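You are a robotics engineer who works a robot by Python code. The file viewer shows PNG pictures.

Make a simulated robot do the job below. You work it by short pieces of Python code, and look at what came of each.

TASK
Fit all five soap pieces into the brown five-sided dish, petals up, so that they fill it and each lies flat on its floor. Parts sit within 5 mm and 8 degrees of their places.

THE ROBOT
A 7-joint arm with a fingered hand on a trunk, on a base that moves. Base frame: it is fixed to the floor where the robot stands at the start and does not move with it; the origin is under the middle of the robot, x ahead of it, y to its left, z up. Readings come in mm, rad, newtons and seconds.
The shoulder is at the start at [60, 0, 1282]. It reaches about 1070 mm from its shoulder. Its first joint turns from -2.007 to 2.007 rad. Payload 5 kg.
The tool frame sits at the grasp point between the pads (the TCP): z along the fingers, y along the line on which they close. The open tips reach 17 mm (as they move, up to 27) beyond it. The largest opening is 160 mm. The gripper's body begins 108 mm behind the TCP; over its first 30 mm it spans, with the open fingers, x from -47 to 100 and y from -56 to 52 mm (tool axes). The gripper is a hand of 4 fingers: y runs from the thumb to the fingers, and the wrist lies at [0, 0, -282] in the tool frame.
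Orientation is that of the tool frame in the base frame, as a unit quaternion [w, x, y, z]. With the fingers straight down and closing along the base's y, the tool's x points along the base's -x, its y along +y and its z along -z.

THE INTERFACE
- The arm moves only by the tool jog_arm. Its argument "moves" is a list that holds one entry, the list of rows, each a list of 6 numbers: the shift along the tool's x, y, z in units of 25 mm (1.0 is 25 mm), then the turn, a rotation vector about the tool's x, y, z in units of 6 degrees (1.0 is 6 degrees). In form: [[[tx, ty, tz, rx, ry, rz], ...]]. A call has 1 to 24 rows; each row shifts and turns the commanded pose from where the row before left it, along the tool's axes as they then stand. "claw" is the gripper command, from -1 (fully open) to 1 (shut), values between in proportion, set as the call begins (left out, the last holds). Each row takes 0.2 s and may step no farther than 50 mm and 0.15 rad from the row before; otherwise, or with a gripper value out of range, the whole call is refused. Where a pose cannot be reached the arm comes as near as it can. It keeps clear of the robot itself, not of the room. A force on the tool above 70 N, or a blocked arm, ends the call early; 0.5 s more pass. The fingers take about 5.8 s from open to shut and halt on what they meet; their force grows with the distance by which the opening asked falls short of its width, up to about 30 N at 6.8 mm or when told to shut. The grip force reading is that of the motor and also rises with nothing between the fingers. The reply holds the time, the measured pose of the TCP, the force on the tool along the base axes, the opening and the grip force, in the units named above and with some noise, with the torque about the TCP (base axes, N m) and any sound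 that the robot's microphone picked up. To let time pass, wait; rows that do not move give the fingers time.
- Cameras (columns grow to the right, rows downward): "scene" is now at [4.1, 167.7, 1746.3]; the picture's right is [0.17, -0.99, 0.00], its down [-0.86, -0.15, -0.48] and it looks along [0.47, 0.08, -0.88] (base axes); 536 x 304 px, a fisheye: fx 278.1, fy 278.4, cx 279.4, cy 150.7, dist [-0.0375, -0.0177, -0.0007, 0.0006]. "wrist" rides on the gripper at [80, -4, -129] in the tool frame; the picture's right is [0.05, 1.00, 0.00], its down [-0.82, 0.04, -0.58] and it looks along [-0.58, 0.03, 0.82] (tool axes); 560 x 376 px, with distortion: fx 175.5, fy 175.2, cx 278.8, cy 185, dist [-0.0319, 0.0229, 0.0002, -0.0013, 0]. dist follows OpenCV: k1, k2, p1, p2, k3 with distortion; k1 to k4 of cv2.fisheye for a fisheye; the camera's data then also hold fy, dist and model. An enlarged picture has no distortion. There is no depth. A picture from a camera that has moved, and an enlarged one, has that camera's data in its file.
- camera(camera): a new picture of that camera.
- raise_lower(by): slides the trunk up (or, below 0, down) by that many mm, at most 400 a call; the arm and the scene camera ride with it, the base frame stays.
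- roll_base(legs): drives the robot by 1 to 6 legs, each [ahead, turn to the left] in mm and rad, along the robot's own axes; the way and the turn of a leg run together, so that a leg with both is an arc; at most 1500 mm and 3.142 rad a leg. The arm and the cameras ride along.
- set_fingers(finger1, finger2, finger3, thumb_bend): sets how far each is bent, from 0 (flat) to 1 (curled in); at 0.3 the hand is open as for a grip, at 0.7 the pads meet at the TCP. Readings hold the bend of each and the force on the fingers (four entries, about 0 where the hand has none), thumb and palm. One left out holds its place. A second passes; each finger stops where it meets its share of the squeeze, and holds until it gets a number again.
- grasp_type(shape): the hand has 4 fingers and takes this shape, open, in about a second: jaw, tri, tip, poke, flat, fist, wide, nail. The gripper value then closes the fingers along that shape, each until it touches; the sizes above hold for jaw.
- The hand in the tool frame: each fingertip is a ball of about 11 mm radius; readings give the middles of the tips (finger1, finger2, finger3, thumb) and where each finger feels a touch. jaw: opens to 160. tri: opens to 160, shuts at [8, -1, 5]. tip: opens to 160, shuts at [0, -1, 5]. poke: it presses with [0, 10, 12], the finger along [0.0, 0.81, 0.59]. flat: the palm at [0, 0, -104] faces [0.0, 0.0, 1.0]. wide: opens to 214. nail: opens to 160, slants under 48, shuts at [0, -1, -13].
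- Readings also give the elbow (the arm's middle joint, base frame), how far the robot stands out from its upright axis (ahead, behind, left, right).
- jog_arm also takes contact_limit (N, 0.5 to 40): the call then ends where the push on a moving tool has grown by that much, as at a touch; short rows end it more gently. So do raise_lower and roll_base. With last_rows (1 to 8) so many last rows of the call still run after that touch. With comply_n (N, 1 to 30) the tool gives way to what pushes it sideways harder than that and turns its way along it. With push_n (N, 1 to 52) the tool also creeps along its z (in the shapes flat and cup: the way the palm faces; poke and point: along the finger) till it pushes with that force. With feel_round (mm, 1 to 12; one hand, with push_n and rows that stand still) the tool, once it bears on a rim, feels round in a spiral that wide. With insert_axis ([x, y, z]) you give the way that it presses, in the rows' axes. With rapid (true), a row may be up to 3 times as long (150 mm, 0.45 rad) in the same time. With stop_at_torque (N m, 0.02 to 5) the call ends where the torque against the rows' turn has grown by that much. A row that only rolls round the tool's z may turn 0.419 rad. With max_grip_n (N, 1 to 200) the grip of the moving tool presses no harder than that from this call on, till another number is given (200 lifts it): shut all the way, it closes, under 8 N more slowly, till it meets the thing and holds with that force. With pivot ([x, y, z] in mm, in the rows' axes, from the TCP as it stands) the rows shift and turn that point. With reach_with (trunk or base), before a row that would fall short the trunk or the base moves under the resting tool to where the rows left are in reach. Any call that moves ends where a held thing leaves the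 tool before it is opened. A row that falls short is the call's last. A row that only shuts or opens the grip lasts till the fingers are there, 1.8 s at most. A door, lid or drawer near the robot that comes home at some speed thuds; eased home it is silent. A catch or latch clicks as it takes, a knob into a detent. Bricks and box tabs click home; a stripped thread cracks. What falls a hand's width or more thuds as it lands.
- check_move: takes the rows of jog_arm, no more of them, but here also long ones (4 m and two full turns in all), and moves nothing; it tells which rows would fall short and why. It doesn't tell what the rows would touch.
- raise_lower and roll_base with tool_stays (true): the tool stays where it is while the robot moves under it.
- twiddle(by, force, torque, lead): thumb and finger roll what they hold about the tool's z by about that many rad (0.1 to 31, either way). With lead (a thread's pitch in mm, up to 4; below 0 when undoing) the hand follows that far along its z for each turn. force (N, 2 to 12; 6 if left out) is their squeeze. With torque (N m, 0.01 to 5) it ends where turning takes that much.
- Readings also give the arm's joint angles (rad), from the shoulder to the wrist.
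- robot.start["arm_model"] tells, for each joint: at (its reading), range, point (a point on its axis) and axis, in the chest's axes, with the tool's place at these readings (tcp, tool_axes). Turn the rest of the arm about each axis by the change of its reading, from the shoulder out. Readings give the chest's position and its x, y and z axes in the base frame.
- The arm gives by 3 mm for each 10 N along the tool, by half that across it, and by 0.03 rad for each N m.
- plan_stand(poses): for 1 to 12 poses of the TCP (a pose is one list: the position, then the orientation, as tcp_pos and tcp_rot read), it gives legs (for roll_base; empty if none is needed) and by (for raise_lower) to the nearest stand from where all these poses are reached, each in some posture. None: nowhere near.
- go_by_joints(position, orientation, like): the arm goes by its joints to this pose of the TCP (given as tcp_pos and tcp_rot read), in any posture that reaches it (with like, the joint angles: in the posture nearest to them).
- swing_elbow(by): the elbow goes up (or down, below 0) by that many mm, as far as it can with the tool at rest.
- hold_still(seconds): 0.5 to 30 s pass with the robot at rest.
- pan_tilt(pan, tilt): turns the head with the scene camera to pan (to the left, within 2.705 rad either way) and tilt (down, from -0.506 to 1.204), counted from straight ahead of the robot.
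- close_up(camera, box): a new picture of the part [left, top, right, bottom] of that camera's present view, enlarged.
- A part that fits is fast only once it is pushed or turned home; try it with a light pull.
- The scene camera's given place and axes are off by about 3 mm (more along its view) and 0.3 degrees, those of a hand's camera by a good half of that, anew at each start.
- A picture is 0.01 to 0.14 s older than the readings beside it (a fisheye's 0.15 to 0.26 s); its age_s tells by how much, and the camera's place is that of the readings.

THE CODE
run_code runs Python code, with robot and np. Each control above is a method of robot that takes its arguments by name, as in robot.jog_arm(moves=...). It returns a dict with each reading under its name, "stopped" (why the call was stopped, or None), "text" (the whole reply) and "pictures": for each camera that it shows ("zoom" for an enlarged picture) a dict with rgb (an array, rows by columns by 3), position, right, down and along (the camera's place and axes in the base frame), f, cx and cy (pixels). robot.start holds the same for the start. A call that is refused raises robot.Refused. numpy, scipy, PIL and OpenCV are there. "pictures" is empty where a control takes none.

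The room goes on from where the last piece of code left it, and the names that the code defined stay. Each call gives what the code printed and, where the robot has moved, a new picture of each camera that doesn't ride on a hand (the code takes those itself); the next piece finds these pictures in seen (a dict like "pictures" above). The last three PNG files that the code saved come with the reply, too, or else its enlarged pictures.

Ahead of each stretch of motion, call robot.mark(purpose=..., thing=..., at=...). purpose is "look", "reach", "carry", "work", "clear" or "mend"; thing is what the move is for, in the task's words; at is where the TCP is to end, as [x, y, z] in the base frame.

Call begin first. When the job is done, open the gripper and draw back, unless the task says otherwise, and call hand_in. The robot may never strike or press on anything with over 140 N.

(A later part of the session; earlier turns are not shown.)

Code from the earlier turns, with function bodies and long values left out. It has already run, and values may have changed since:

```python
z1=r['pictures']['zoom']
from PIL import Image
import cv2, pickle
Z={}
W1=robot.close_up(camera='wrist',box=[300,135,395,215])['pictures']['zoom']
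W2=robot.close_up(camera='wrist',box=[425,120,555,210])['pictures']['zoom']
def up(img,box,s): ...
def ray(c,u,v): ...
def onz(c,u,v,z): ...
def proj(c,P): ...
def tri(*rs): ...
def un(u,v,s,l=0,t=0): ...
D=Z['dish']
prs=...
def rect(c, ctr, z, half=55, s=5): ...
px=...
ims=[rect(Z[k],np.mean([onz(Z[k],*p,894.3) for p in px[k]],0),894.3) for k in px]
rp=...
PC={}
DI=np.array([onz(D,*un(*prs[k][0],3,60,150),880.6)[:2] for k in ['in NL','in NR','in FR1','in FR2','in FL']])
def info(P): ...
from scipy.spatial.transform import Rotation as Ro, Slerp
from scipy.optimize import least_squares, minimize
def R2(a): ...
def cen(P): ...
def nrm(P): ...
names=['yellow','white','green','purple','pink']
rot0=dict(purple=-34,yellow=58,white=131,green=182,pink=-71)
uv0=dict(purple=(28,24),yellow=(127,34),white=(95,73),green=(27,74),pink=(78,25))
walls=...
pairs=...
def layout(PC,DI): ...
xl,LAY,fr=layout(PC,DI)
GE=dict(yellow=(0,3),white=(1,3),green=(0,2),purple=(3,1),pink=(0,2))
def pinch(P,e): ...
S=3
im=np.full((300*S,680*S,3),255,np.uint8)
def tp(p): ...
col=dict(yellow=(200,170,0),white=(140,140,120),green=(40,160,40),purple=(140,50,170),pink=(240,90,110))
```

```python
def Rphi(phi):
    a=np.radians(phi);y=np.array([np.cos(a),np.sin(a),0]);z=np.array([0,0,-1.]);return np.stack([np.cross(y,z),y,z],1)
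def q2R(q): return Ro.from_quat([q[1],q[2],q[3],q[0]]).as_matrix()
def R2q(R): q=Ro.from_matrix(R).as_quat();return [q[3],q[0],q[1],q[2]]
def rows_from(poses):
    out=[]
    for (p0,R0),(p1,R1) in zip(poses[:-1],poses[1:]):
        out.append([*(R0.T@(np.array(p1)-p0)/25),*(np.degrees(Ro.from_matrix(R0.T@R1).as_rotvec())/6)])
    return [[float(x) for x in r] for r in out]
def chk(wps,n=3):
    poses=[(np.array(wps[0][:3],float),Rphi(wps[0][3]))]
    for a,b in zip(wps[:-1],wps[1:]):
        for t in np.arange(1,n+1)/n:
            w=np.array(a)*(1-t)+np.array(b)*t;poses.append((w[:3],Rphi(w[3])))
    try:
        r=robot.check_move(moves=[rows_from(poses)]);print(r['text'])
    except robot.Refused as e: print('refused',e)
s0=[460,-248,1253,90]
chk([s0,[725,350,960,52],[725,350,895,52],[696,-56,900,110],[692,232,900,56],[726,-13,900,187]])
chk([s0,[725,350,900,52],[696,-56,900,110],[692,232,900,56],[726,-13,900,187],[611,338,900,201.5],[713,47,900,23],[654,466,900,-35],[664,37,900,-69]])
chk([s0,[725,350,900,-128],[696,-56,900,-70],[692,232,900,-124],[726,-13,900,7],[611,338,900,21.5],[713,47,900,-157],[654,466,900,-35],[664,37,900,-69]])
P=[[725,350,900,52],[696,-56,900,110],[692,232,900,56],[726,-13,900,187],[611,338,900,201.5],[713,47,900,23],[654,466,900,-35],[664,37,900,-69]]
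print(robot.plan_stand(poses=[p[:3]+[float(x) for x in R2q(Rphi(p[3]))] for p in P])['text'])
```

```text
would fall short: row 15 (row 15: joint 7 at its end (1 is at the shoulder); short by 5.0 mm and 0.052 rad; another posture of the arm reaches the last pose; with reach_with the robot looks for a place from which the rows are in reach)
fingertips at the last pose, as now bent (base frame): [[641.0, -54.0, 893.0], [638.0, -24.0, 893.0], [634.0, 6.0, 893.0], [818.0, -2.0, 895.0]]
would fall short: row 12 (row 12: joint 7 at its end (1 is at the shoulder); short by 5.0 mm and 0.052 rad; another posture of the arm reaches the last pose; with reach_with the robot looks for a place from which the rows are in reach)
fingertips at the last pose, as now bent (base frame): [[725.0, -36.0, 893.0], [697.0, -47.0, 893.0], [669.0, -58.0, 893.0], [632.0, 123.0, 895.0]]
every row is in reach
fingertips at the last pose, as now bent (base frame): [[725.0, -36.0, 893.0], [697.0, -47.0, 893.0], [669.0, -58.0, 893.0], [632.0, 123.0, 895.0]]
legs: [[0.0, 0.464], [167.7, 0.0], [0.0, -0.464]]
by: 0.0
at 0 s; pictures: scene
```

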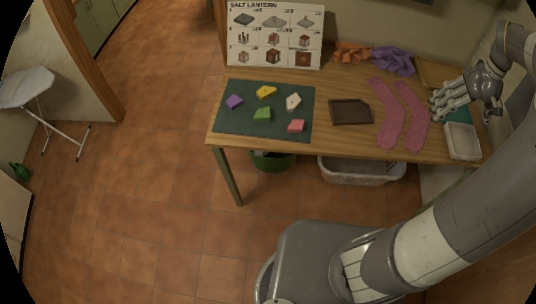

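```python
print('sheet',onz(z1,80,82,864),onz(z1,490,105,864))
LOG=[]
def show(r,full=False):
    global last
    last=r;LOG.append(r)
    R=q2R(r['tcp_rot'])
    print('t',r['time'],'stop',r['stopped'],'pos',r['tcp_pos'],'phi %.2f'%np.degrees(np.arctan2(R[1,1],R[0,1])),'tilt',np.degrees(R[:2,2]).round(2).tolist(),'F',r['contact_force'],'w',r['gripper_width'],'g',r['grip_force'],'ff',r['finger forces'])
    print('   tips',r['fingertips'])
    if full: print(r['text'])
cmd=np.array([460.2,-248.3,1253.0,90.0])   # commanded pose x,y,z,phi
def send(W,**kw):
    global cmd
    poses=[(cmd[:3].copy(),Rphi(cmd[3]))]+[(np.array(w[:3],float),Rphi(w[3])) for w in W]
    r=robot.jog_arm(moves=[rows_from(poses)],**kw)
    cmd=np.array(W[-1],float);show(r);return r
def prof(n,k=3,start=True,end=True):
    v=np.ones(n)
    for i in range(min(k,n)):
        if start: v[i]=min(v[i],(i+1)/(k+1))
        if end: v[n-1-i]=min(v[n-1-i],(i+1)/(k+1))
    return np.cumsum(v)/v.sum()
def line(a,b,n,**kw): return [np.array(a)*(1-t)+np.array(b)*t for t in prof(n,**kw)]
def claw(w): return float(1-w/80)
robot.mark(purpose='reach',thing='yellow soap piece',at=[725,350,897])
show(robot.grasp_type(shape='tip'))
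W=line(cmd,[724.7,350.4,950,-127.9],30)
Wrest=W[16:]
r=send(W[:16],claw=claw(68))
print(r['text'])
w=robot.camera(camera='wrist')['pictures']['wrist']
Image.fromarray(w['rgb']).resize((1120,752),Image.LANCZOS).save('w0.png')
print(cmd,w['position'])
```

```text
sheet [876.6 562.  864. ] [916.9 141.6 864. ]
t 0.9 stop None pos [460.7, -248.0, 1251.9] phi 90.00 tilt [-0.11, 0.0] F [0.1, 0.7, 0.2] w 160.3 g 0.0 ff [0.1, 0.1, 0.0, 0.1, 0.0, 0.0]
   tips [[30.3, 122.7, -12.3], [-0.5, 89.8, 6.5], [-30.1, 122.1, -11.2], [0.6, -92.9, 3.7]]
t 4.6 stop None pos [603.2, 75.4, 1089.1] phi -27.17 tilt [0.02, -0.26] F [-0.2, 0.3, -0.4] w 67.5 g 0.0 ff [0.1, 0.1, 0.0, 0.0, 0.0, 0.1]
   tips [[29.8, 125.0, -13.5], [0.3, 44.1, 7.4], [-30.2, 123.8, -14.1], [0.5, -47.0, 4.0]]
time: 4.6
tcp_pos: [603.2, 75.4, 1089.1]
tcp_rot: [0.002, 0.853, 0.521, -0.001]
contact_force: [-0.2, 0.3, -0.4]
moment: [0.0, -0.05, 0.0]
gripper_width: 67.5
grip_force: 0.0
shape: tip
bend: [0.02, 0.53, 0.02, 0.53]
finger forces: [0.1, 0.1, 0.0, 0.0, 0.0, 0.1]
fingertips: [[29.8, 125.0, -13.5], [0.3, 44.1, 7.4], [-30.2, 123.8, -14.1], [0.5, -47.0, 4.0]]
joint angles: [0.18, 0.548, 0.407, 1.772, -0.553, 1.028, 0.552]
elbow: [289.7, -22.9, 1592.2]
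joints allow a turn about the tool's z of: [4.538, -3.84]
trunk travel left (down, up): [-891.0, 99.0]
robot x, y, heading: [0.3, 1.0, -0.002]
stands out: [745.0, 302.0, 345.0, 345.0]
chest position: [-0.3, -0.5, 1280.6]
chest axes: [[1.0, 0.0, 0.0002], [0.0, 1.0, -0.0001], [-0.0002, 0.0001, 1.0]]
head pan, tilt: [0.173, 1.072]
[ 602.2   73.2 1090.3  -27. ] [ 634.4  147.6 1217.6]
at 5 s; pictures: scene, w0.png
```

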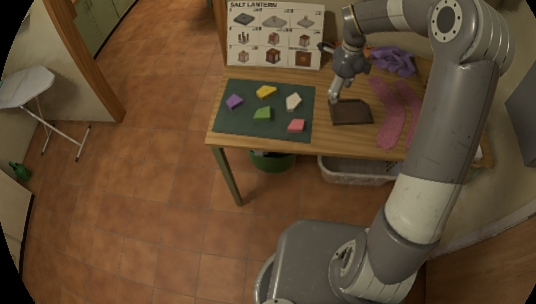

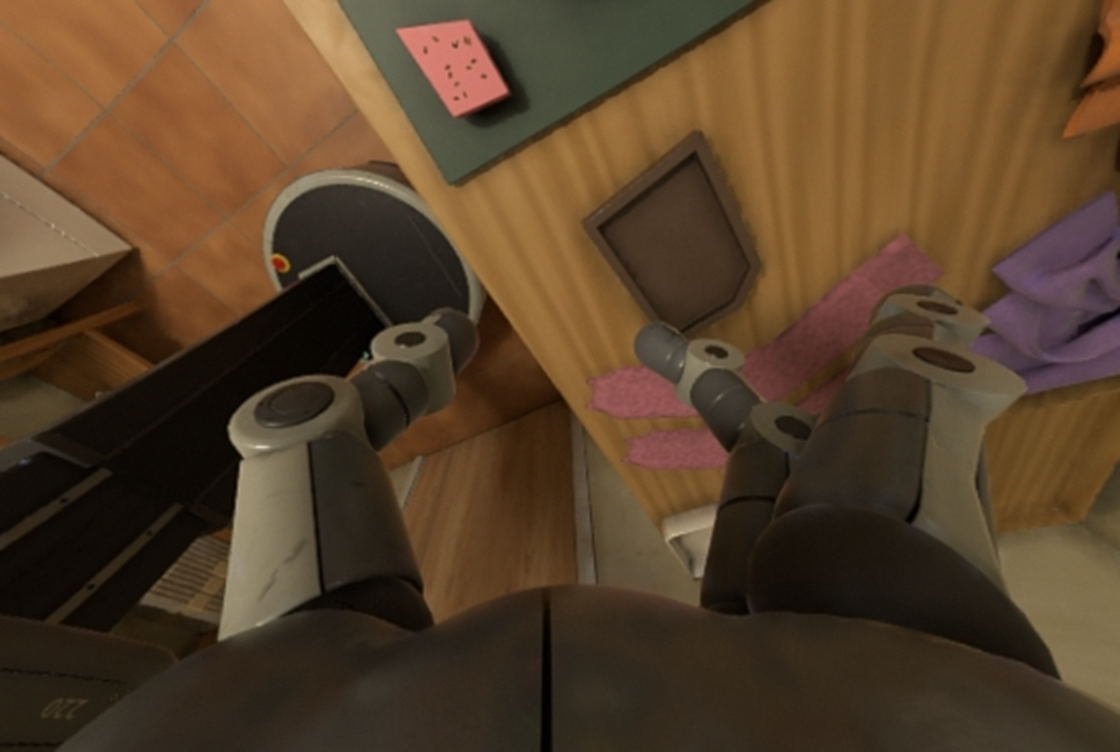

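```python
def cu(cam,box): return robot.close_up(camera=cam,box=[int(b) for b in box])['pictures']['zoom']
A1=cu('wrist',[250,58,425,175]);A2=cu('wrist',[180,2,274,65]);A3=cu('wrist',[170,120,410,280])
SD=cu('scene',[323,84,379,140])
print(SD['position'],SD['along'],A1['position'],A1['age_s'],A1['f'],A2['f'])
def gam(x,g=0.6): return (255*(x/255.)**g).astype(np.uint8)
def sv(im,name,s=2): Image.fromarray(im).resize((int(im.shape[1]*s),int(im.shape[0]*s)),Image.BICUBIC).save(name)
sv(gam(A1['rgb']),'a1.png',2.5);sv(np.vstack([A2['rgb'],A3['rgb']]),'a2.png');sv(SD['rgb'],'a3.png')
```

```text
[   3.7  167.8 1745.7] [ 0.5  0.1 -0.9] [ 634.4  147.6 1217.6] 0.037 554.2 1035.3
at 5 s; pictures: a1.png, a2.png, a3.png
```

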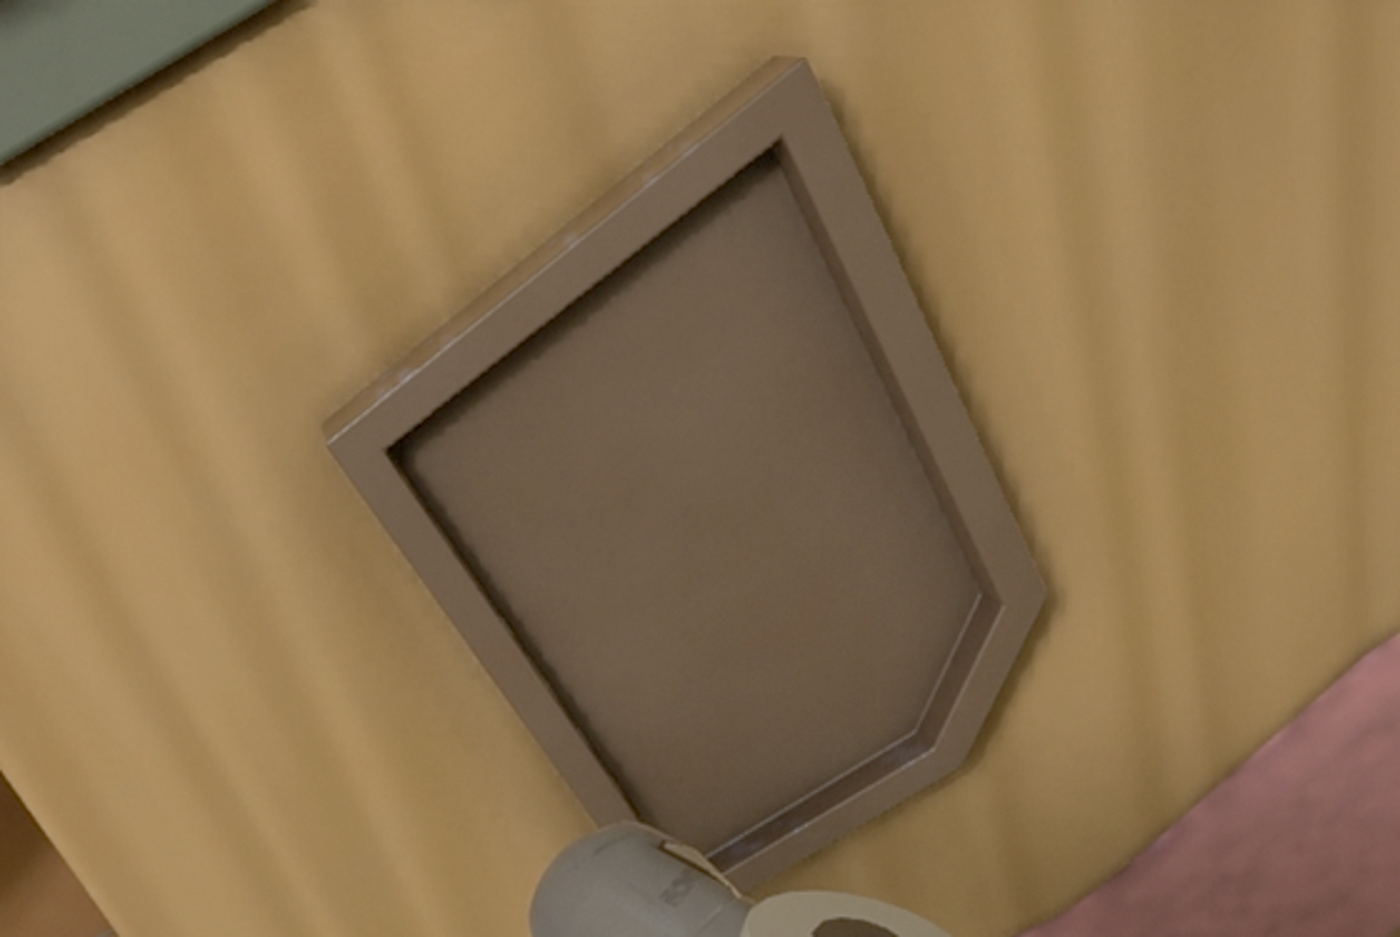

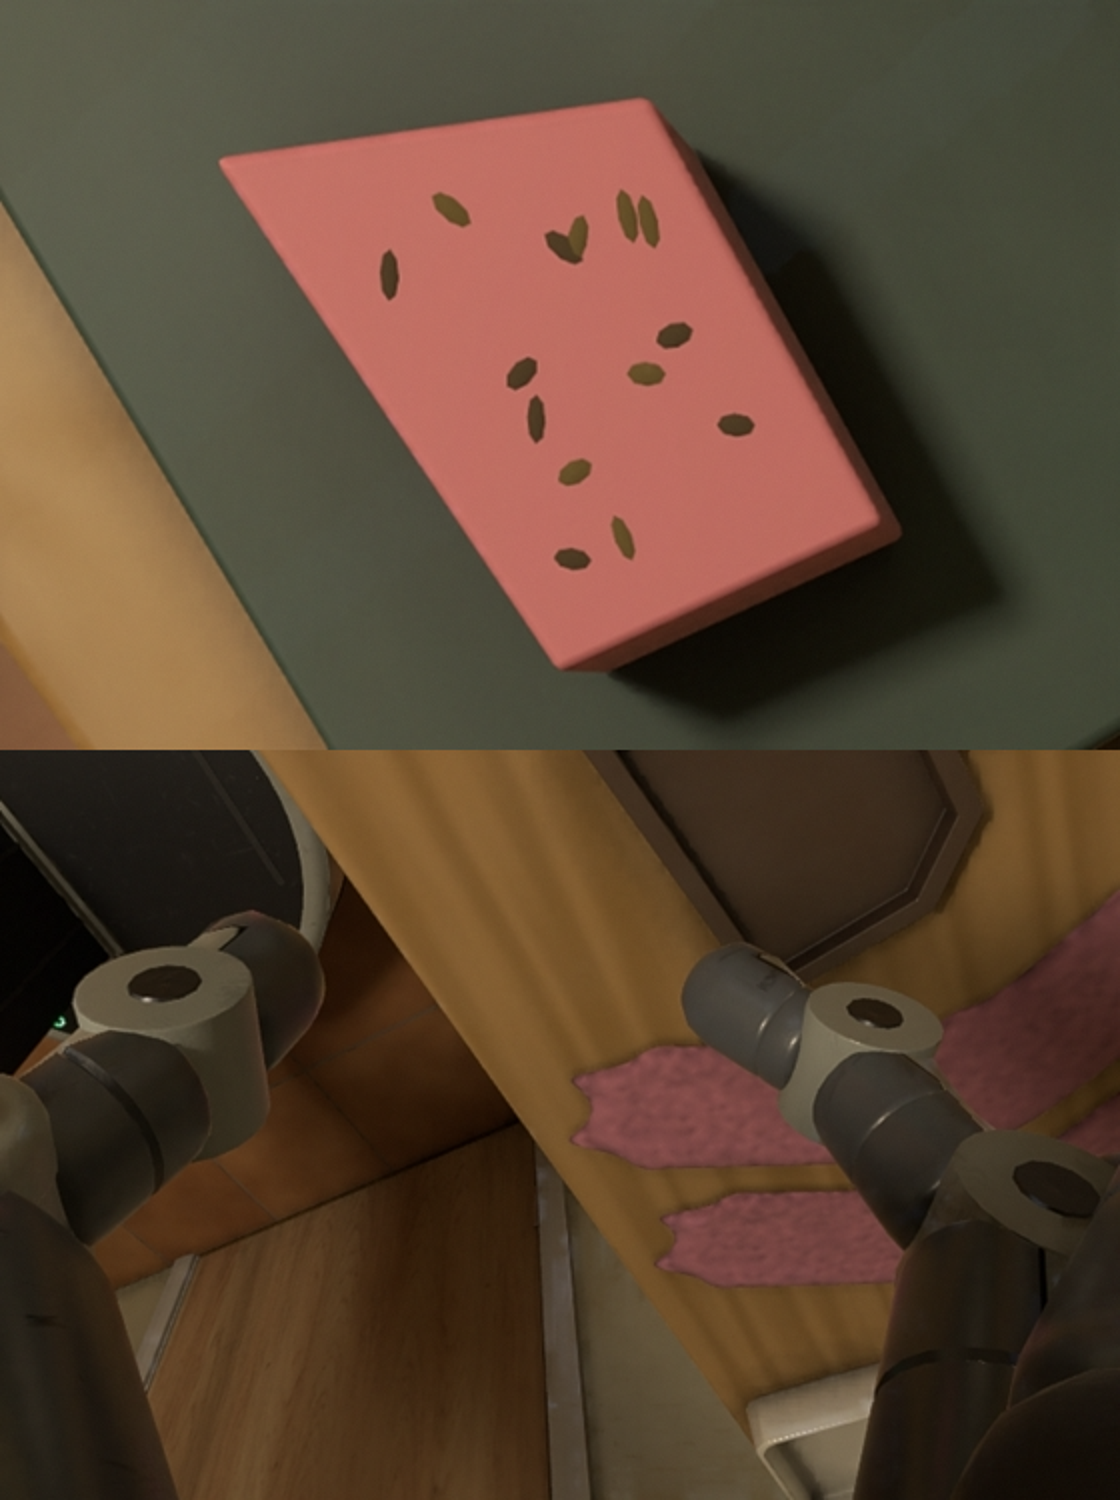

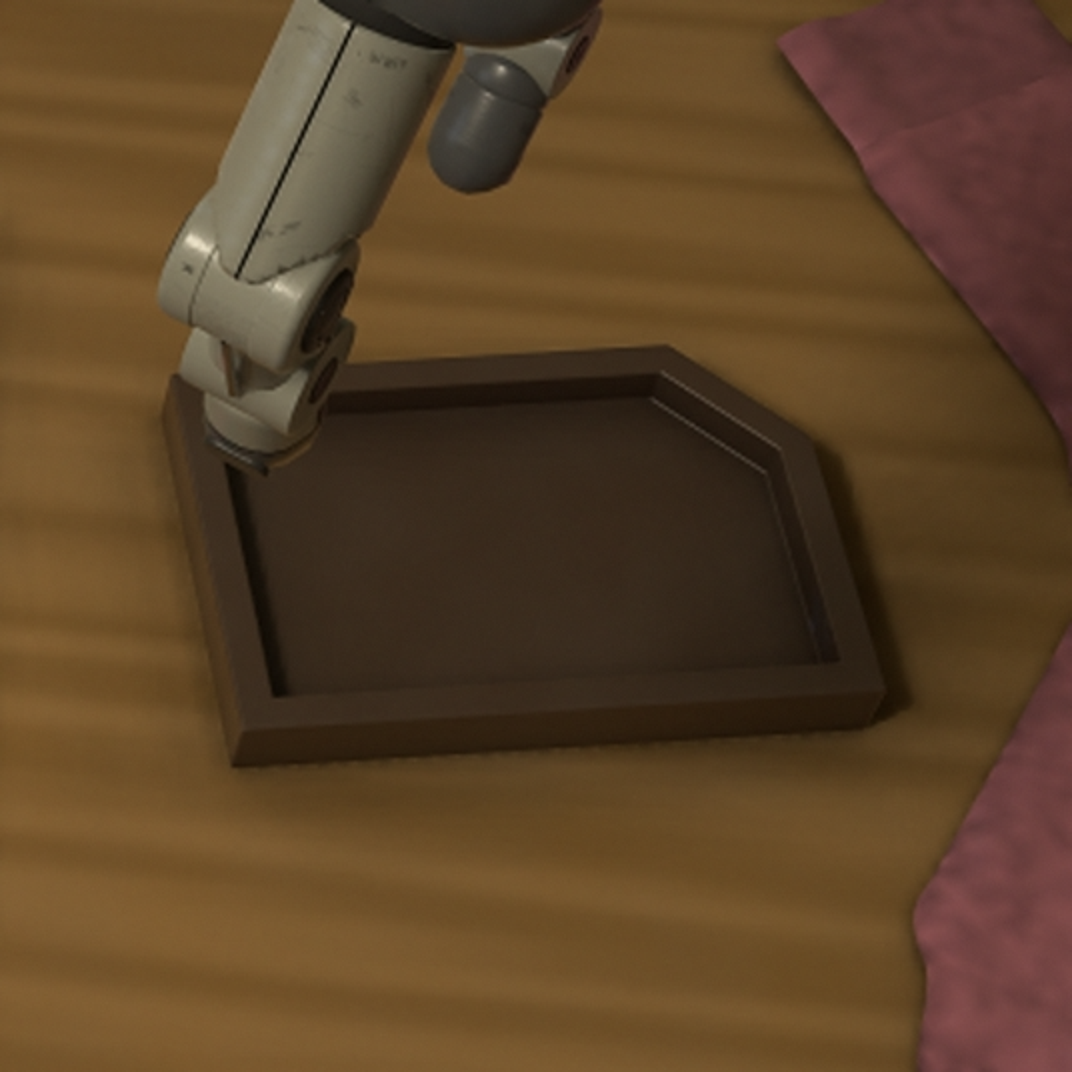

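```python
a1p={'in NL':(385,450),'in FR1':(936,749),'in FR2':(1003,604),'in FL':(782,137),'out NL':(329,444),'floor FR2':(980,594),'floor FR1':(917,733)}
for k,c in a1p.items():
    a,b=prs[k]
    P,e=tri(ray(D,*un(*a,3,60,150)),ray(A1,*un(*c,2.5)));P2,e2=tri(ray(W1,*un(*b,2)),ray(A1,*un(*c,2.5)))
    print(k,P,np.array(e),P2,np.array(e2))
for p,c in zip(PC['pink'],[(218,160),(559,670),(881,521),(649,97)]):
    P,e=tri(ray(Z['pink'],*proj(Z['pink'],[*p,894.3])[0]),ray(A2,*un(*c,2)));print(p,P,np.array(e))
# heights from vertical edges in the rectified views
for k,top,bot in [('purple',(265,447),(303,526)),('green',(436,912),(451,988)),('green',(117,980),(142,1055)),('pink',(665,963),(673,1034)),('pink',(938,921),(940,992)),('white',(1412,447),(1420,534)),('yellow',(1000,233),(1018,330))]:
    i=int(np.argmin([np.hypot((top[0]%550)-u,(top[1]%550)-v) for u,v in rp[k]]))
    Rr=np.linalg.norm(PC[k][i]-[4.1,167.7]);d=np.linalg.norm(np.subtract(top,bot))/5
    print(k,round(852*Rr/(Rr-d)-852,1))
for top,bot in [((183,644),(168,702)),((1144,588),(1120,642)),((812,111),(793,150)),((988,225),(966,264))]:
    a=onz(D,*un(*top,3,60,150),880.6);b=onz(D,*un(*bot,3,60,150),880.6)
    print(round(865.7*np.linalg.norm(a[:2]-[4.1,167.7])/np.linalg.norm(b[:2]-[4.1,167.7])-865.7,1))
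```

```text
in NL [635.4  58.8 877.5] [0.8 0.8] [634.8  60.  877.7] [0.6 0.6]
in FR1 [742.9 -72.6 875.4] [0.1 0.1] [740.9 -70.1 877.8] [1.2 1.2]
in FR2 [764.3 -40.  874.5] [0.7 0.7] [762.2 -37.6 876.7] [0.9 0.9]
in FL [733.   82.5 875.1] [0.8 0.8] [731.   84.3 877.6] [1.1 1.1]
out NL [624.   65.6 877.6] [0.6 0.6] [623.3  66.5 877.3] [0.6 0.6]
floor FR2 [762.2 -39.1 866. ] [0.3 0.3] [760.6 -37.3 868.1] [0.7 0.7]
floor FR1 [741.8 -71.7 865.5] [0.1 0.1] [740.  -68.7 869.9] [0.5 0.5]
[554.8 234.8] [556.2 236.3 892.9] [1.5 1.5]
[563.2 180.2] [564.9 181.4 892. ] [1.3 1.3]
[607.8 176.4] [609.4 177.6 892.4] [1.3 1.3]
[601.8 219.4] [603.6 220.8 892.5] [1.4 1.4]
purple 22.5
green 22.3
green 22.6
pink 22.5
pink 22.2
white 23.5
yellow 23.2
17.8
16.0
11.4
11.7
at 5 s; pictures: none, as the robot has not moved
```

```python
def Rw(w): return Rphi(w[3])@Ro.from_euler('xy',[w[4],w[5]],degrees=True).as_matrix()
cmd=np.array([*cmd,0,0])
def send(W,**kw):
    global cmd
    poses=[(cmd[:3].copy(),Rw(cmd))]+[(np.array(w[:3],float),Rw(w)) for w in W]
    r=robot.jog_arm(moves=[rows_from(poses)],**kw)
    cmd=np.array(W[-1],float);print('cmd',cmd);show(r);return r
r=send(line(cmd,[724.0,349.4,935,-127.9,-2,0],16,k=2))
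def wp(name='w0.png'):
    w=robot.camera(camera='wrist')['pictures']['wrist']
    if name: Image.fromarray(w['rgb']).resize((1120,752),Image.LANCZOS).save(name)
    R=q2R(last['tcp_rot']);print('cam',w['position'],'in tool',R.T@(w['position']-last['tcp_pos']),'in cmd',Rw(cmd).T@(w['position']-cmd[:3]))
    return w
w=wp()
B1=cu('wrist',[200,105,360,212]);sv(B1['rgb'],'a1.png')
```

```text
cmd [ 724.   349.4  935.  -127.9   -2.     0. ]
t 8.3 stop None pos [725.3, 349.5, 935.3] phi -127.96 tilt [-1.25, -1.51] F [0.7, 0.5, 0.5] w 67.5 g 0.0 ff [0.1, 0.0, 0.0, 0.0, 0.1, 0.0]
   tips [[29.8, 125.0, -13.5], [0.3, 44.1, 7.4], [-30.2, 123.8, -14.1], [0.5, -47.0, 4.0]]
cam [ 792.6  306.6 1063.8] in tool [  79.3   -3.2 -128.8] in cmd [  80.4   -3.9 -129. ]
at 8 s; pictures: scene, w0.png, a1.png
```

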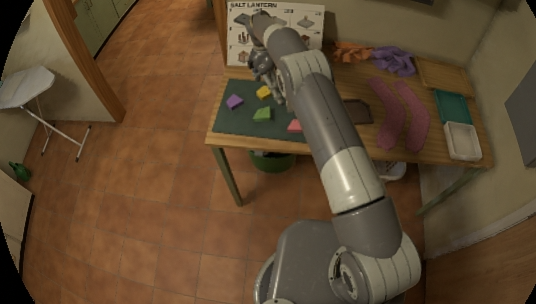

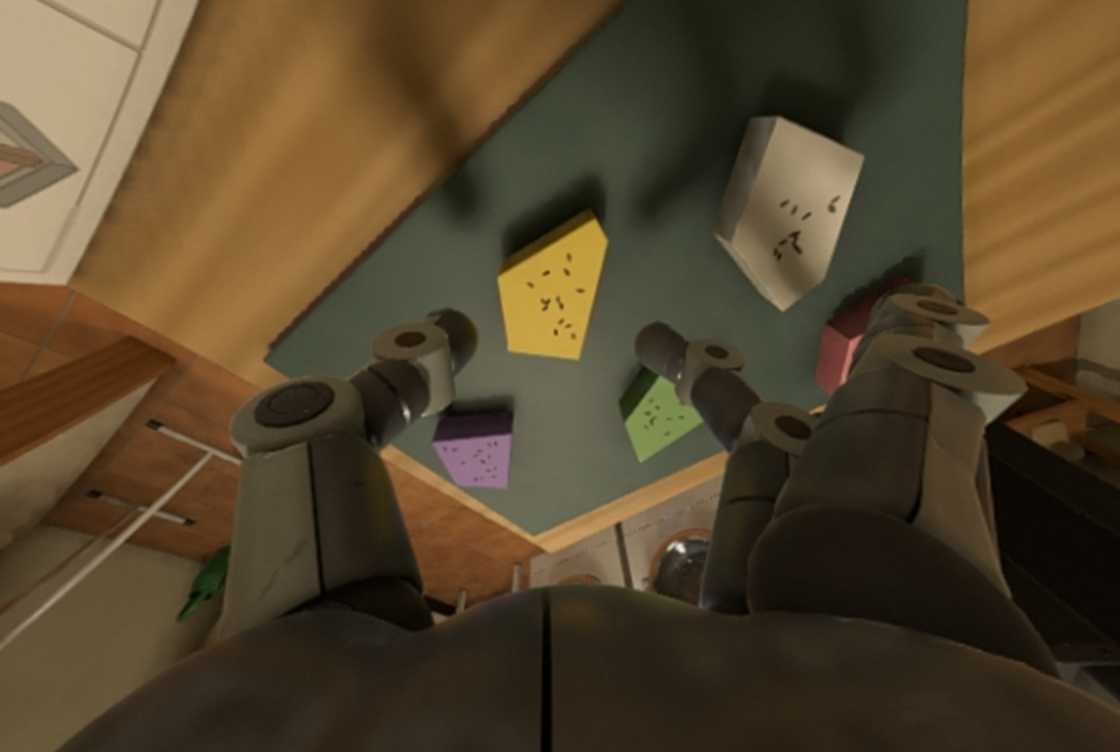

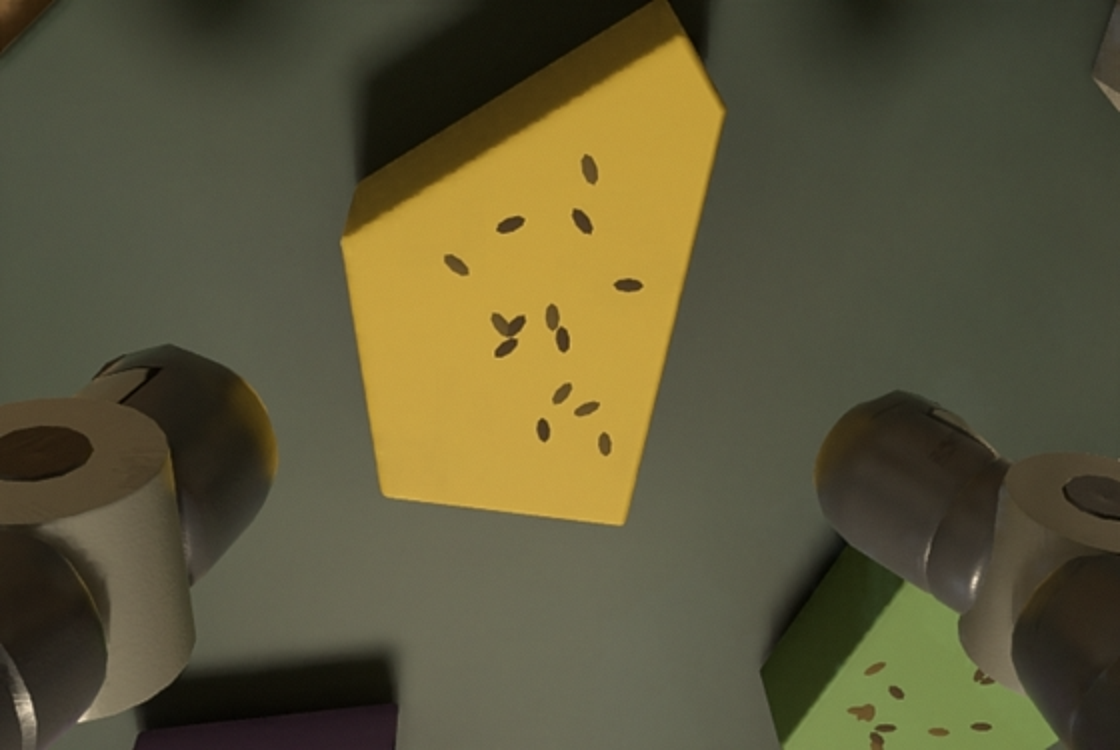

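```python
B1=cu('wrist',[205,98,355,198]);B2=cu('wrist',[315,52,480,162]);B3=cu('wrist',[205,170,365,277])
sv(B2['rgb'],'a1.png');sv(B3['rgb'],'a2.png');sv(B1['rgb'],'a3.png')
```

```text
at 8 s; pictures: a1.png, a2.png, a3.png
```

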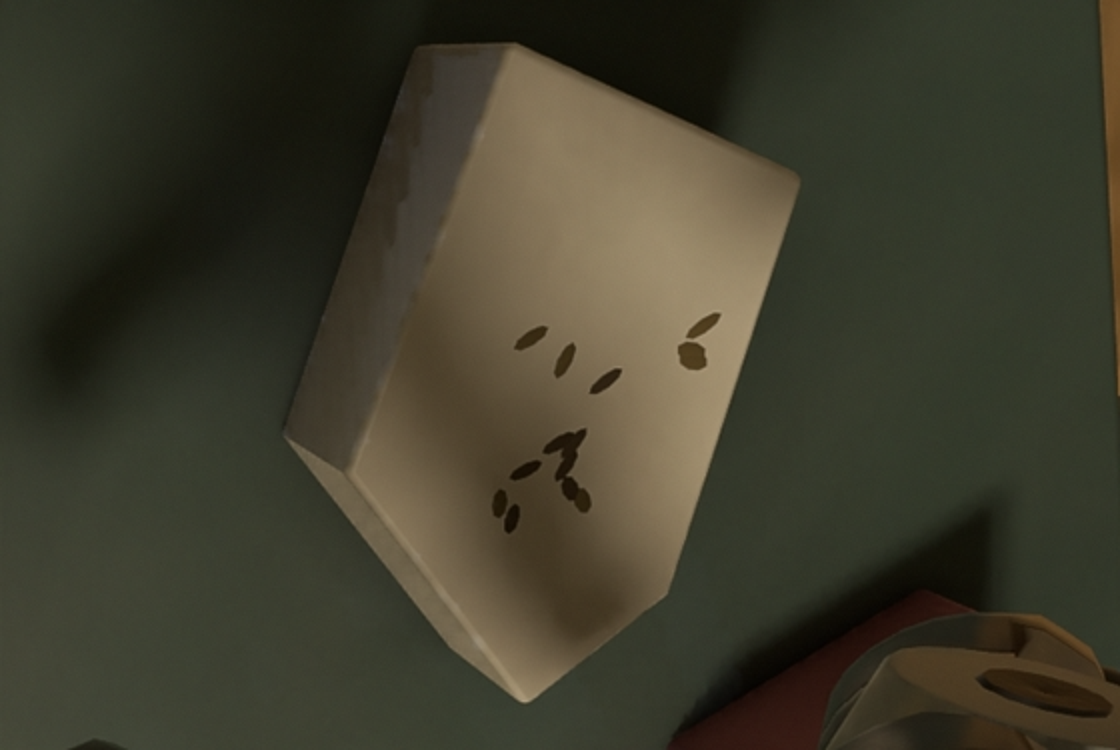

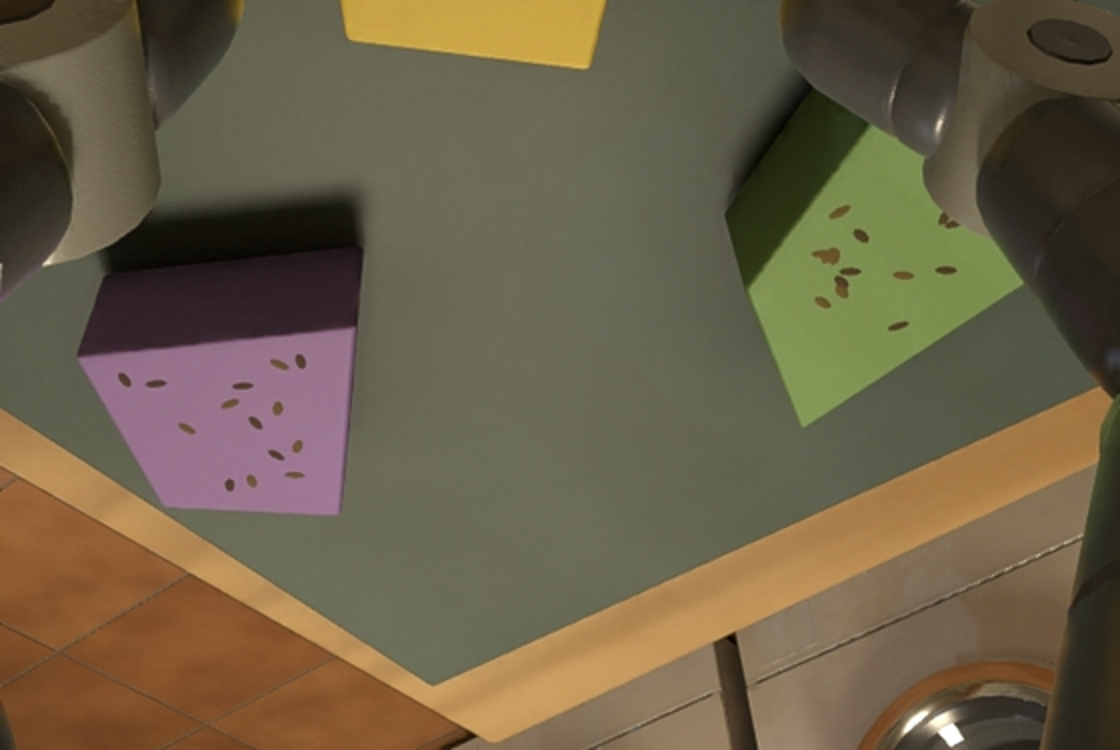

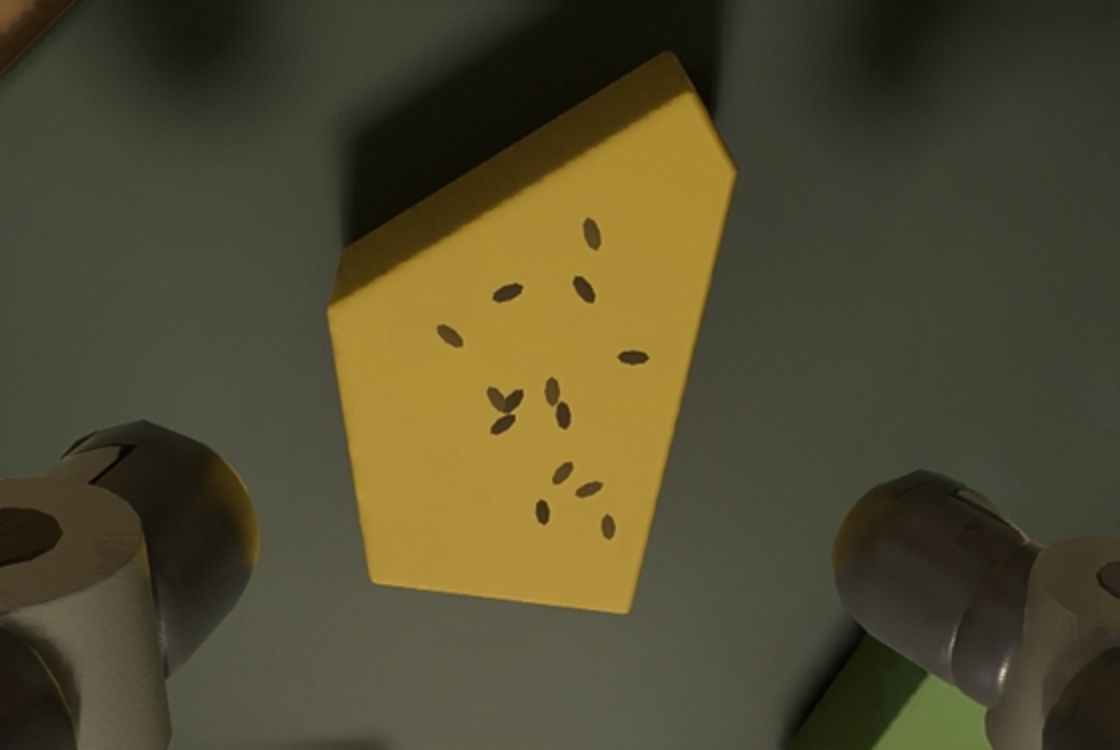

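```python
def Rc(c):
    M=np.stack([c['right'],c['down'],c['along']],1);U,_,V=np.linalg.svd(M);return U@V
def corr(c,e,e2=None):
    M=Rc(c);p=c['position']+M@e[:3];M=M@Ro.from_rotvec(np.radians(e[3:])).as_matrix()
    if e2 is not None: p=p+e2[:3];M=Ro.from_rotvec(np.radians(e2[3:])).as_matrix()@M
    d=dict(c);d.update(position=p,right=M[:,0],down=M[:,1],along=M[:,2]);return d
OBS=[]  # cam, view id, object, vertex, level, uv
for k in PC:
    for i,p in enumerate(PC[k]): OBS.append((Z[k],'s',k,i,'top',proj(Z[k],[*p,894.3])[0]))
dn=['in NL','in NR','in FR1','in FR2','in FL']
for i,k in enumerate(dn):
    OBS.append((D,'s','dish',i,'rim',un(*prs[k][0],3,60,150)));OBS.append((W1,0,'dish',i,'rim',un(*prs[k][1],2)))
    if k in a1p: OBS.append((A1,1,'dish',i,'rim',un(*a1p[k],2.5)))
for i,k in [(2,'floor FR1'),(3,'floor FR2')]:
    OBS+=[(D,'s','dish',i,'floor',un(*prs[k][0],3,60,150)),(W1,0,'dish',i,'floor',un(*prs[k][1],2)),(A1,1,'dish',i,'floor',un(*a1p[k],2.5))]
for i,p in enumerate([(183,644),(1144,588),(1034,209),(822,70),(76,115)]): OBS.append((D,'s','out',i,'rim',un(*p,3,60,150)))
for i,p in enumerate([(801,241),(305,322),(317,509),(402,564)]): OBS.append((W1,0,'out',i,'rim',un(*p,2)))
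for i,p in [(0,(329,444)),(2,(963,764)),(3,(1047,593)),(4,(806,57))]: OBS.append((A1,1,'out',i,'rim',un(*p,2.5)))
for i,k in [(0,'bot NL'),(1,'bot NR')]: OBS+=[(D,'s','out',i,'table',un(*prs[k][0],3,60,150)),(W1,0,'out',i,'table',un(*prs[k][1],2))]
for c,vid,k,lv,pts in [(W2,0,'green','top',{0:(511,294),1:(319,320)}),(W2,0,'green','bot',{0:(455,269),1:(272,295)}),(W2,0,'purple','top',{0:(685,394),1:(503,485),2:(570,544),3:(701,456)}),(W2,0,'purple','bot',{0:(624,367),1:(454,459)}),(W2,0,'pink','top',{0:(198,209)}),
 (A2,1,'pink','top',{0:(218,160),1:(559,670),2:(883,522),3:(649,97)}),
 (B1,2,'yellow','top',{0:(630,614),1:(739,171),2:(692,88),3:(327,309),4:(371,583)}),(B1,2,'yellow','bot',{2:(671,49),3:(344,250)}),
 (B2,2,'white','top',{0:(526,704),1:(668,595),2:(801,179),3:(512,46),4:(349,473)}),(B2,2,'white','bot',{3:(416,45),4:(283,433)}),
 (B3,2,'purple','top',{0:(340,516),1:(355,326),2:(78,356),3:(167,508)}),(B3,2,'purple','bot',{1:(362,247),2:(105,275)}),(B3,2,'green','top',{0:(804,428),3:(747,289)}),(B3,2,'green','bot',{3:(725,214)})]:
    for i,p in pts.items(): OBS.append((c,vid,k,i,lv,un(*p,2)))
keys=names+['dish','out'];init=dict(PC,dish=DI,out=DI)
def unpack(x):
    o={};j=0
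    for k in keys: n=len(init[k])*2;o[k]=x[j:j+n].reshape(-1,2);j+=n
    zs=dict(zip(['top','bot','rim','floor','table'],x[j:j+5]));j+=5
    return o,zs,x[j:j+6],x[j+6:j+12],x[j+12:].reshape(-1,6)
def res(x):
    o,zs,es,ew,ev=unpack(x);r=[];C={}
    for c,vid,k,i,lv,uv in OBS:
        if id(c) not in C: C[id(c)]=corr(c,es) if vid=='s' else corr(c,ew,ev[vid])
        r+=list((proj(C[id(c)],[*o[k][i],zs[lv]])[0]-uv)/0.7)
    return np.concatenate([r,es/[2,2,4,.25,.25,.25],ew/[1.2,1.2,2,.15,.15,.15],(ev/[.4,.4,.4,.05,.05,.05]).ravel()])
x0=np.concatenate([init[k].ravel() for k in keys]+[[894,871,880,870,863],np.zeros(30)])
s=least_squares(res,x0,loss='soft_l1')
O,ZS,ES,EW,EV=unpack(s.x)
np.set_printoptions(precision=2)
print(ZS,ES,EW,EV,np.std(s.fun),np.abs(s.fun).max(),sep='\n')
for k in keys:
    L,ang,a,A=info(O[k]);print(k,O[k].round(1).tolist(),'\n L',L,'ang',ang,'dir',a)
xl,LAY,fr=layout(O,O['dish']);print(xl,fr)
```

```text
{'top': np.float64(892.9104345011912), 'bot': np.float64(869.9393751021281), 'rim': np.float64(879.6366142554808), 'floor': np.float64(869.004594877389), 'table': np.float64(862.0579616370051)}
[-0.05 -0.23 -1.05  0.03 -0.04  0.01]
[-0.26  0.38  1.33 -0.09  0.03  0.07]
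[[ 0.01 -0.01  0.06 -0.01  0.    0.02]
 [-0.01 -0.02 -0.23 -0.   -0.   -0.01]
 [-0.01  0.03  0.14 -0.01  0.02 -0.01]]
0.6764805924061232
3.583093592795389
yellow [[687.8, 357.1], [736.8, 308.8], [748.8, 308.6], [753.7, 363.1], [716.3, 386.3]] 
 L [68.81 12.04 54.74 43.98 40.81] ang [ 90.24 136.71  93.76 116.85 102.45] dir [ -44.6    -1.31   84.93  148.09 -134.36]
white [[647.9, 248.4], [654.1, 225.5], [703.1, 200.6], [738.8, 227.6], [701.2, 260.3]] 
 L [23.71 54.98 44.83 49.84 54.6 ] ang [ 87.27 132.25 115.91  77.98 126.6 ] dir [ -74.74  -26.99   37.1   139.13 -167.47]
green [[582.7, 370.6], [596.5, 306.7], [651.4, 318.9], [626.3, 360.8]] 
 L [65.44 56.23 48.86 44.71] ang [ 65.11  89.65  71.65 133.59] dir [-77.8   12.55 120.9  167.31]
purple [[620.1, 467.9], [664.3, 427.6], [690.8, 476.2], [645.9, 496.2]] 
 L [59.78 55.31 49.22 38.25] ang [ 89.99  76.35  85.3  108.36] dir [ -42.33   61.32  156.02 -132.34]
pink [[556.4, 235.9], [565.0, 181.0], [609.4, 177.0], [603.5, 220.3]] 
 L [55.59 44.56 43.65 49.68] ang [ 62.78 104.    77.24 115.99] dir [-81.08  -5.08  97.68 161.69]
dish [[634.9, 58.9], [671.3, -87.6], [740.2, -70.5], [760.9, -38.2], [730.5, 82.9]] 
 L [150.94  70.91  38.36 124.87  98.56] ang [ 90.1   90.06 136.61 133.21  90.02] dir [ -76.04   13.9    57.29  104.08 -165.94]
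out [[623.4, 65.5], [664.4, -99.6], [746.2, -79.0], [771.4, -40.0], [737.6, 94.4]] 
 L [170.17  84.4   46.39 138.59 117.88] ang [ 90.24  89.76 137.09 133.    89.91] dir [ -76.06   14.18   57.09  104.09 -165.82]
[699.62 -57.3   58.56 729.46 -13.67 131.25 713.86  49.86 181.5  665.18  35.84 -33.62 678.75 -10.9  -71.14   1.4    1.52] [-0.1  -0.01 -0.02 -0.04  0.02 -0.13 -0.03  0.14 -0.05  0.02  0.02  0.01  0.27 -0.05 -0.24 -0.07  0.23 -0.2   0.11  0.11 -0.01 -0.09  0.01 -0.08
  0.18 -0.08  0.02 -0.13  0.32 -0.04 -0.05 -0.04]
at 8 s; pictures: none, as the robot has not moved
```

```python
def pinch(P,e,sh=0):
    n=nrm(P);d=n[e[0]]-n[e[1]];d/=np.linalg.norm(d);c=cen(P)+sh*np.array([-d[1],d[0]])
    pts=[c+d*((P[i]-c)@n[i])/(d@n[i]) for i in e]
    b=[p+r_*n[i] for p,i,r_ in zip(pts,e,(11,13))]
    return (b[0]-11*d+b[1]+13*d)/2,np.degrees(np.arctan2(d[1],d[0])),(b[0]-b[1])@d-24
c,ph,wd=pinch(O['yellow'],GE['yellow']);print(c,ph,wd)
robot.mark(purpose='reach',thing='yellow soap piece',at=[float(c[0]),float(c[1]),893.4])
r=send(line(cmd,[*c,893.4,ph,-2,0],5,k=2),claw=claw(58))
r=send([cmd.copy()]*2,claw=1,max_grip_n=9)
print(r['text'])
w=wp(None)
C1=cu('wrist',[190,105,370,225]);sv(C1['rgb'],'a1.png')
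S1=cu('scene',[246,72,286,112]);sv(S1['rgb'],'a2.png')
```

```text
[726.93 351.81] -128.25713023031878 47.81545502529228
cmd [ 726.93  351.81  893.4  -128.26   -2.      0.  ]
t 9.8 stop None pos [725.8, 352.7, 893.5] phi -128.43 tilt [-1.29, -1.61] F [-0.5, 0.4, -0.3] w 57.2 g 0.0 ff [0.1, 0.0, 0.0, 0.0, 0.0, 0.0]
   tips [[30.3, 124.2, -15.2], [0.4, 39.2, 5.9], [-29.8, 125.1, -15.5], [0.4, -41.0, 3.4]]
cmd [ 726.93  351.81  893.4  -128.26   -2.      0.  ]
t 11.5 stop None pos [726.8, 351.2, 894.9] phi -128.43 tilt [-1.22, -1.76] F [-0.6, -0.8, 0.7] w 43.8 g 9.1 ff [1.9, 8.4, 0.0, 0.0, 8.3, 0.1]
   tips [[30.2, 109.1, -3.8], [-0.2, 32.8, 6.1], [-29.9, 106.5, -0.9], [0.1, -33.9, 3.2]]
time: 11.5
tcp_pos: [726.8, 351.2, 894.9]
tcp_rot: [0.018, 0.944, -0.329, -0.005]
contact_force: [-0.6, -0.8, 0.7]
mean force: [-0.04, 0.07, 0.15]
moment: [-0.16, 0.07, -0.02]
gripper_width: 43.8
grip_force: 9.1
shape: tip
bend: [0.15, 0.59, 0.17, 0.59]
finger forces: [1.9, 8.4, 0.0, 0.0, 8.3, 0.1]
fingertips: [[30.2, 109.1, -3.8], [-0.2, 32.8, 6.1], [-29.9, 106.5, -0.9], [0.1, -33.9, 3.2]]
touch: [[30.0, 108.5, 6.0], [1.0, 23.3, 6.1], -, [0.6, -24.3, 4.1]]
joint angles: [-0.504, 1.426, -0.042, 0.562, -0.374, 1.407, 2.327]
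elbow: [400.0, 185.1, 1299.9]
joints allow a turn about the tool's z of: [0.698, -5.411]
trunk travel left (down, up): [-891.0, 99.0]
robot x, y, heading: [0.3, 1.0, -0.002]
stands out: [823.0, 302.0, 430.0, 345.0]
chest position: [0.9, 0.8, 1282.3]
chest axes: [[1.0, 0.0, 0.0001], [0.0, 1.0, -0.0001], [-0.0001, 0.0001, 1.0]]
head pan, tilt: [0.173, 1.072]
cam [ 793.8  308.  1022.2] in tool [  79.64   -3.05 -127.31] in cmd [  79.64   -2.5  -128.97]
at 11 s; pictures: scene, a1.png, a2.png
```

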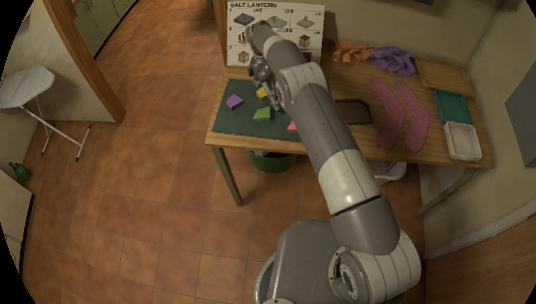

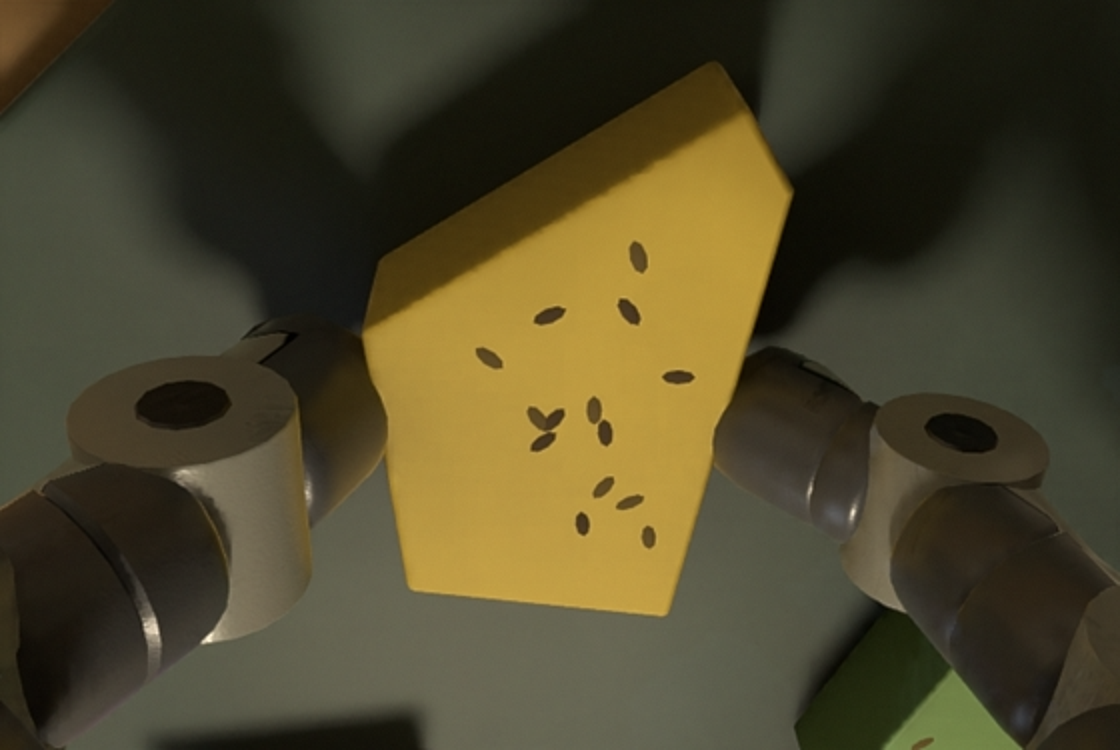

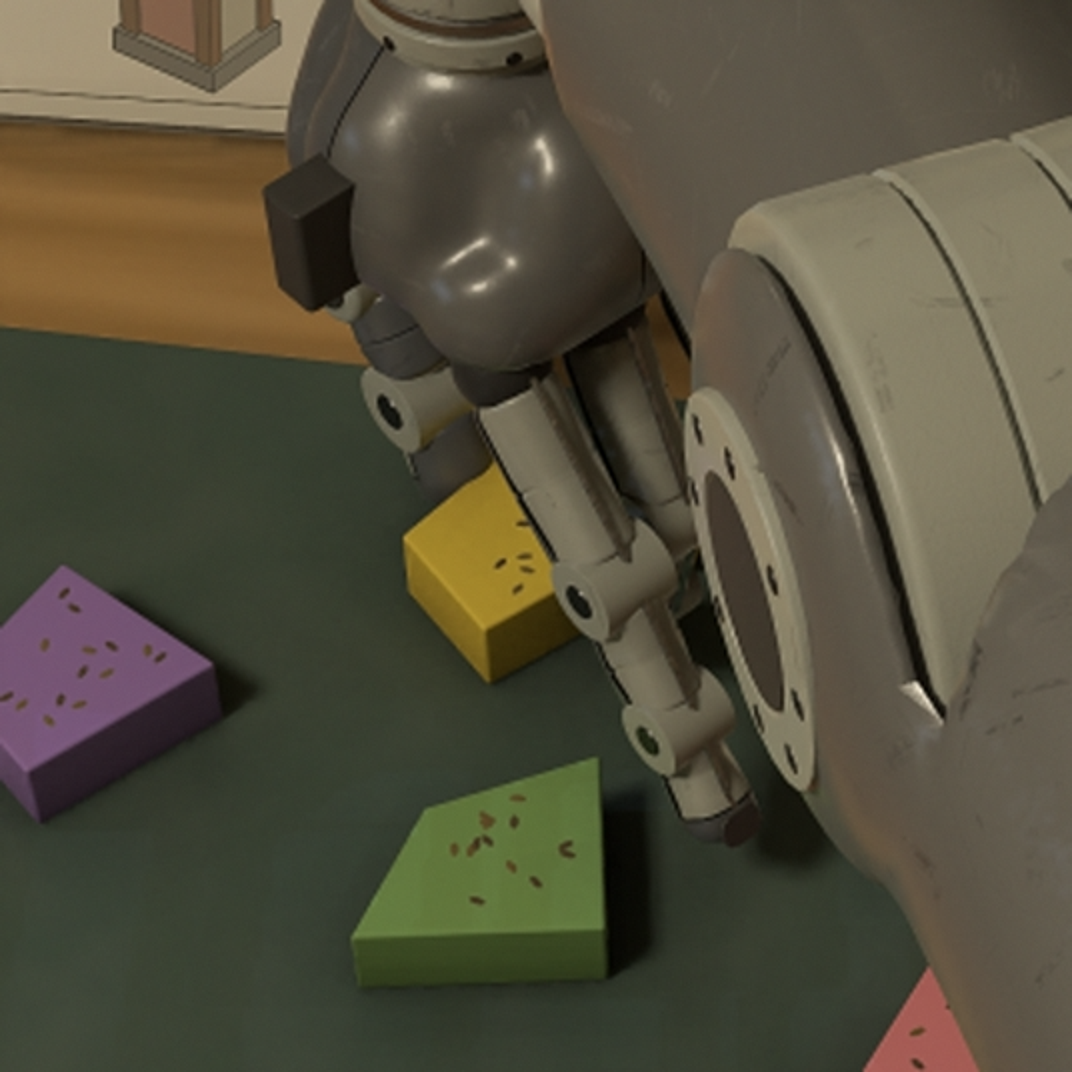

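```python
U=R2(-76.04)@[1,0];V=R2(-76.04)@[0,1]
def sm(t): t=np.clip(t,0,1);return t*t*(3-2*t)
def arc(a,b,zt,n,k0=2,k1=2,nu=4,nd=4):
    a=np.array(a,float);b=np.array(b,float)
    s=np.concatenate([np.zeros(k0),prof(n-k0-k1),np.ones(k1)]);W=[]
    for i,t in enumerate(s):
        w=a*(1-t)+b*t
        w[2]=a[2]+(zt-a[2])*sm((i+1)/nu)+(b[2]-zt)*sm((i+1-(n-nd))/nd);W.append(w)
    d=np.diff([a]+W,axis=0);assert np.linalg.norm(d[:,:3],axis=1).max()<49.5 and np.linalg.norm(d[:,3:],axis=1).max()<8.55,(np.linalg.norm(d[:,:3],axis=1).max(),np.abs(d[:,3]).max())
    return W
c,ph,_=pinch(LAY['yellow'],GE['yellow']);print(c,ph)
robot.mark(purpose='carry',thing='yellow soap piece',at=[float(c[0]),float(c[1]),896.0])
h=c-3*U+1.5*V
r=send(arc(cmd,[*h,912,ph,-2,0],940,18,k0=3,k1=1,nu=5))
w=wp()
C2=cu('wrist',[190,105,370,225]);sv(gam(C2['rgb']),'a1.png')
S1=cu('scene',[323,84,379,140]);sv(S1['rgb'],'a2.png')
```

```text
[697.45 -55.26] -69.69241883705757
cmd [698.19 -51.99 912.   -69.69  -2.     0.  ]
t 15.7 stop None pos [698.9, -52.5, 911.7] phi -69.83 tilt [0.72, -2.08] F [-0.3, -0.3, 0.3] w 42.9 g 9.1 ff [0.0, 8.0, 0.1, 0.1, 8.2, 0.0]
   tips [[29.6, 95.0, 4.1], [-0.2, 32.8, 6.1], [-29.7, 94.3, 4.2], [0.1, -33.9, 3.2]]
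cam [ 769.8  -15.2 1039.6] in tool [  79.32   -5.64 -128.27] in cmd [  79.93   -5.19 -127.86]
at 16 s; pictures: scene, w0.png, a1.png, a2.png
```

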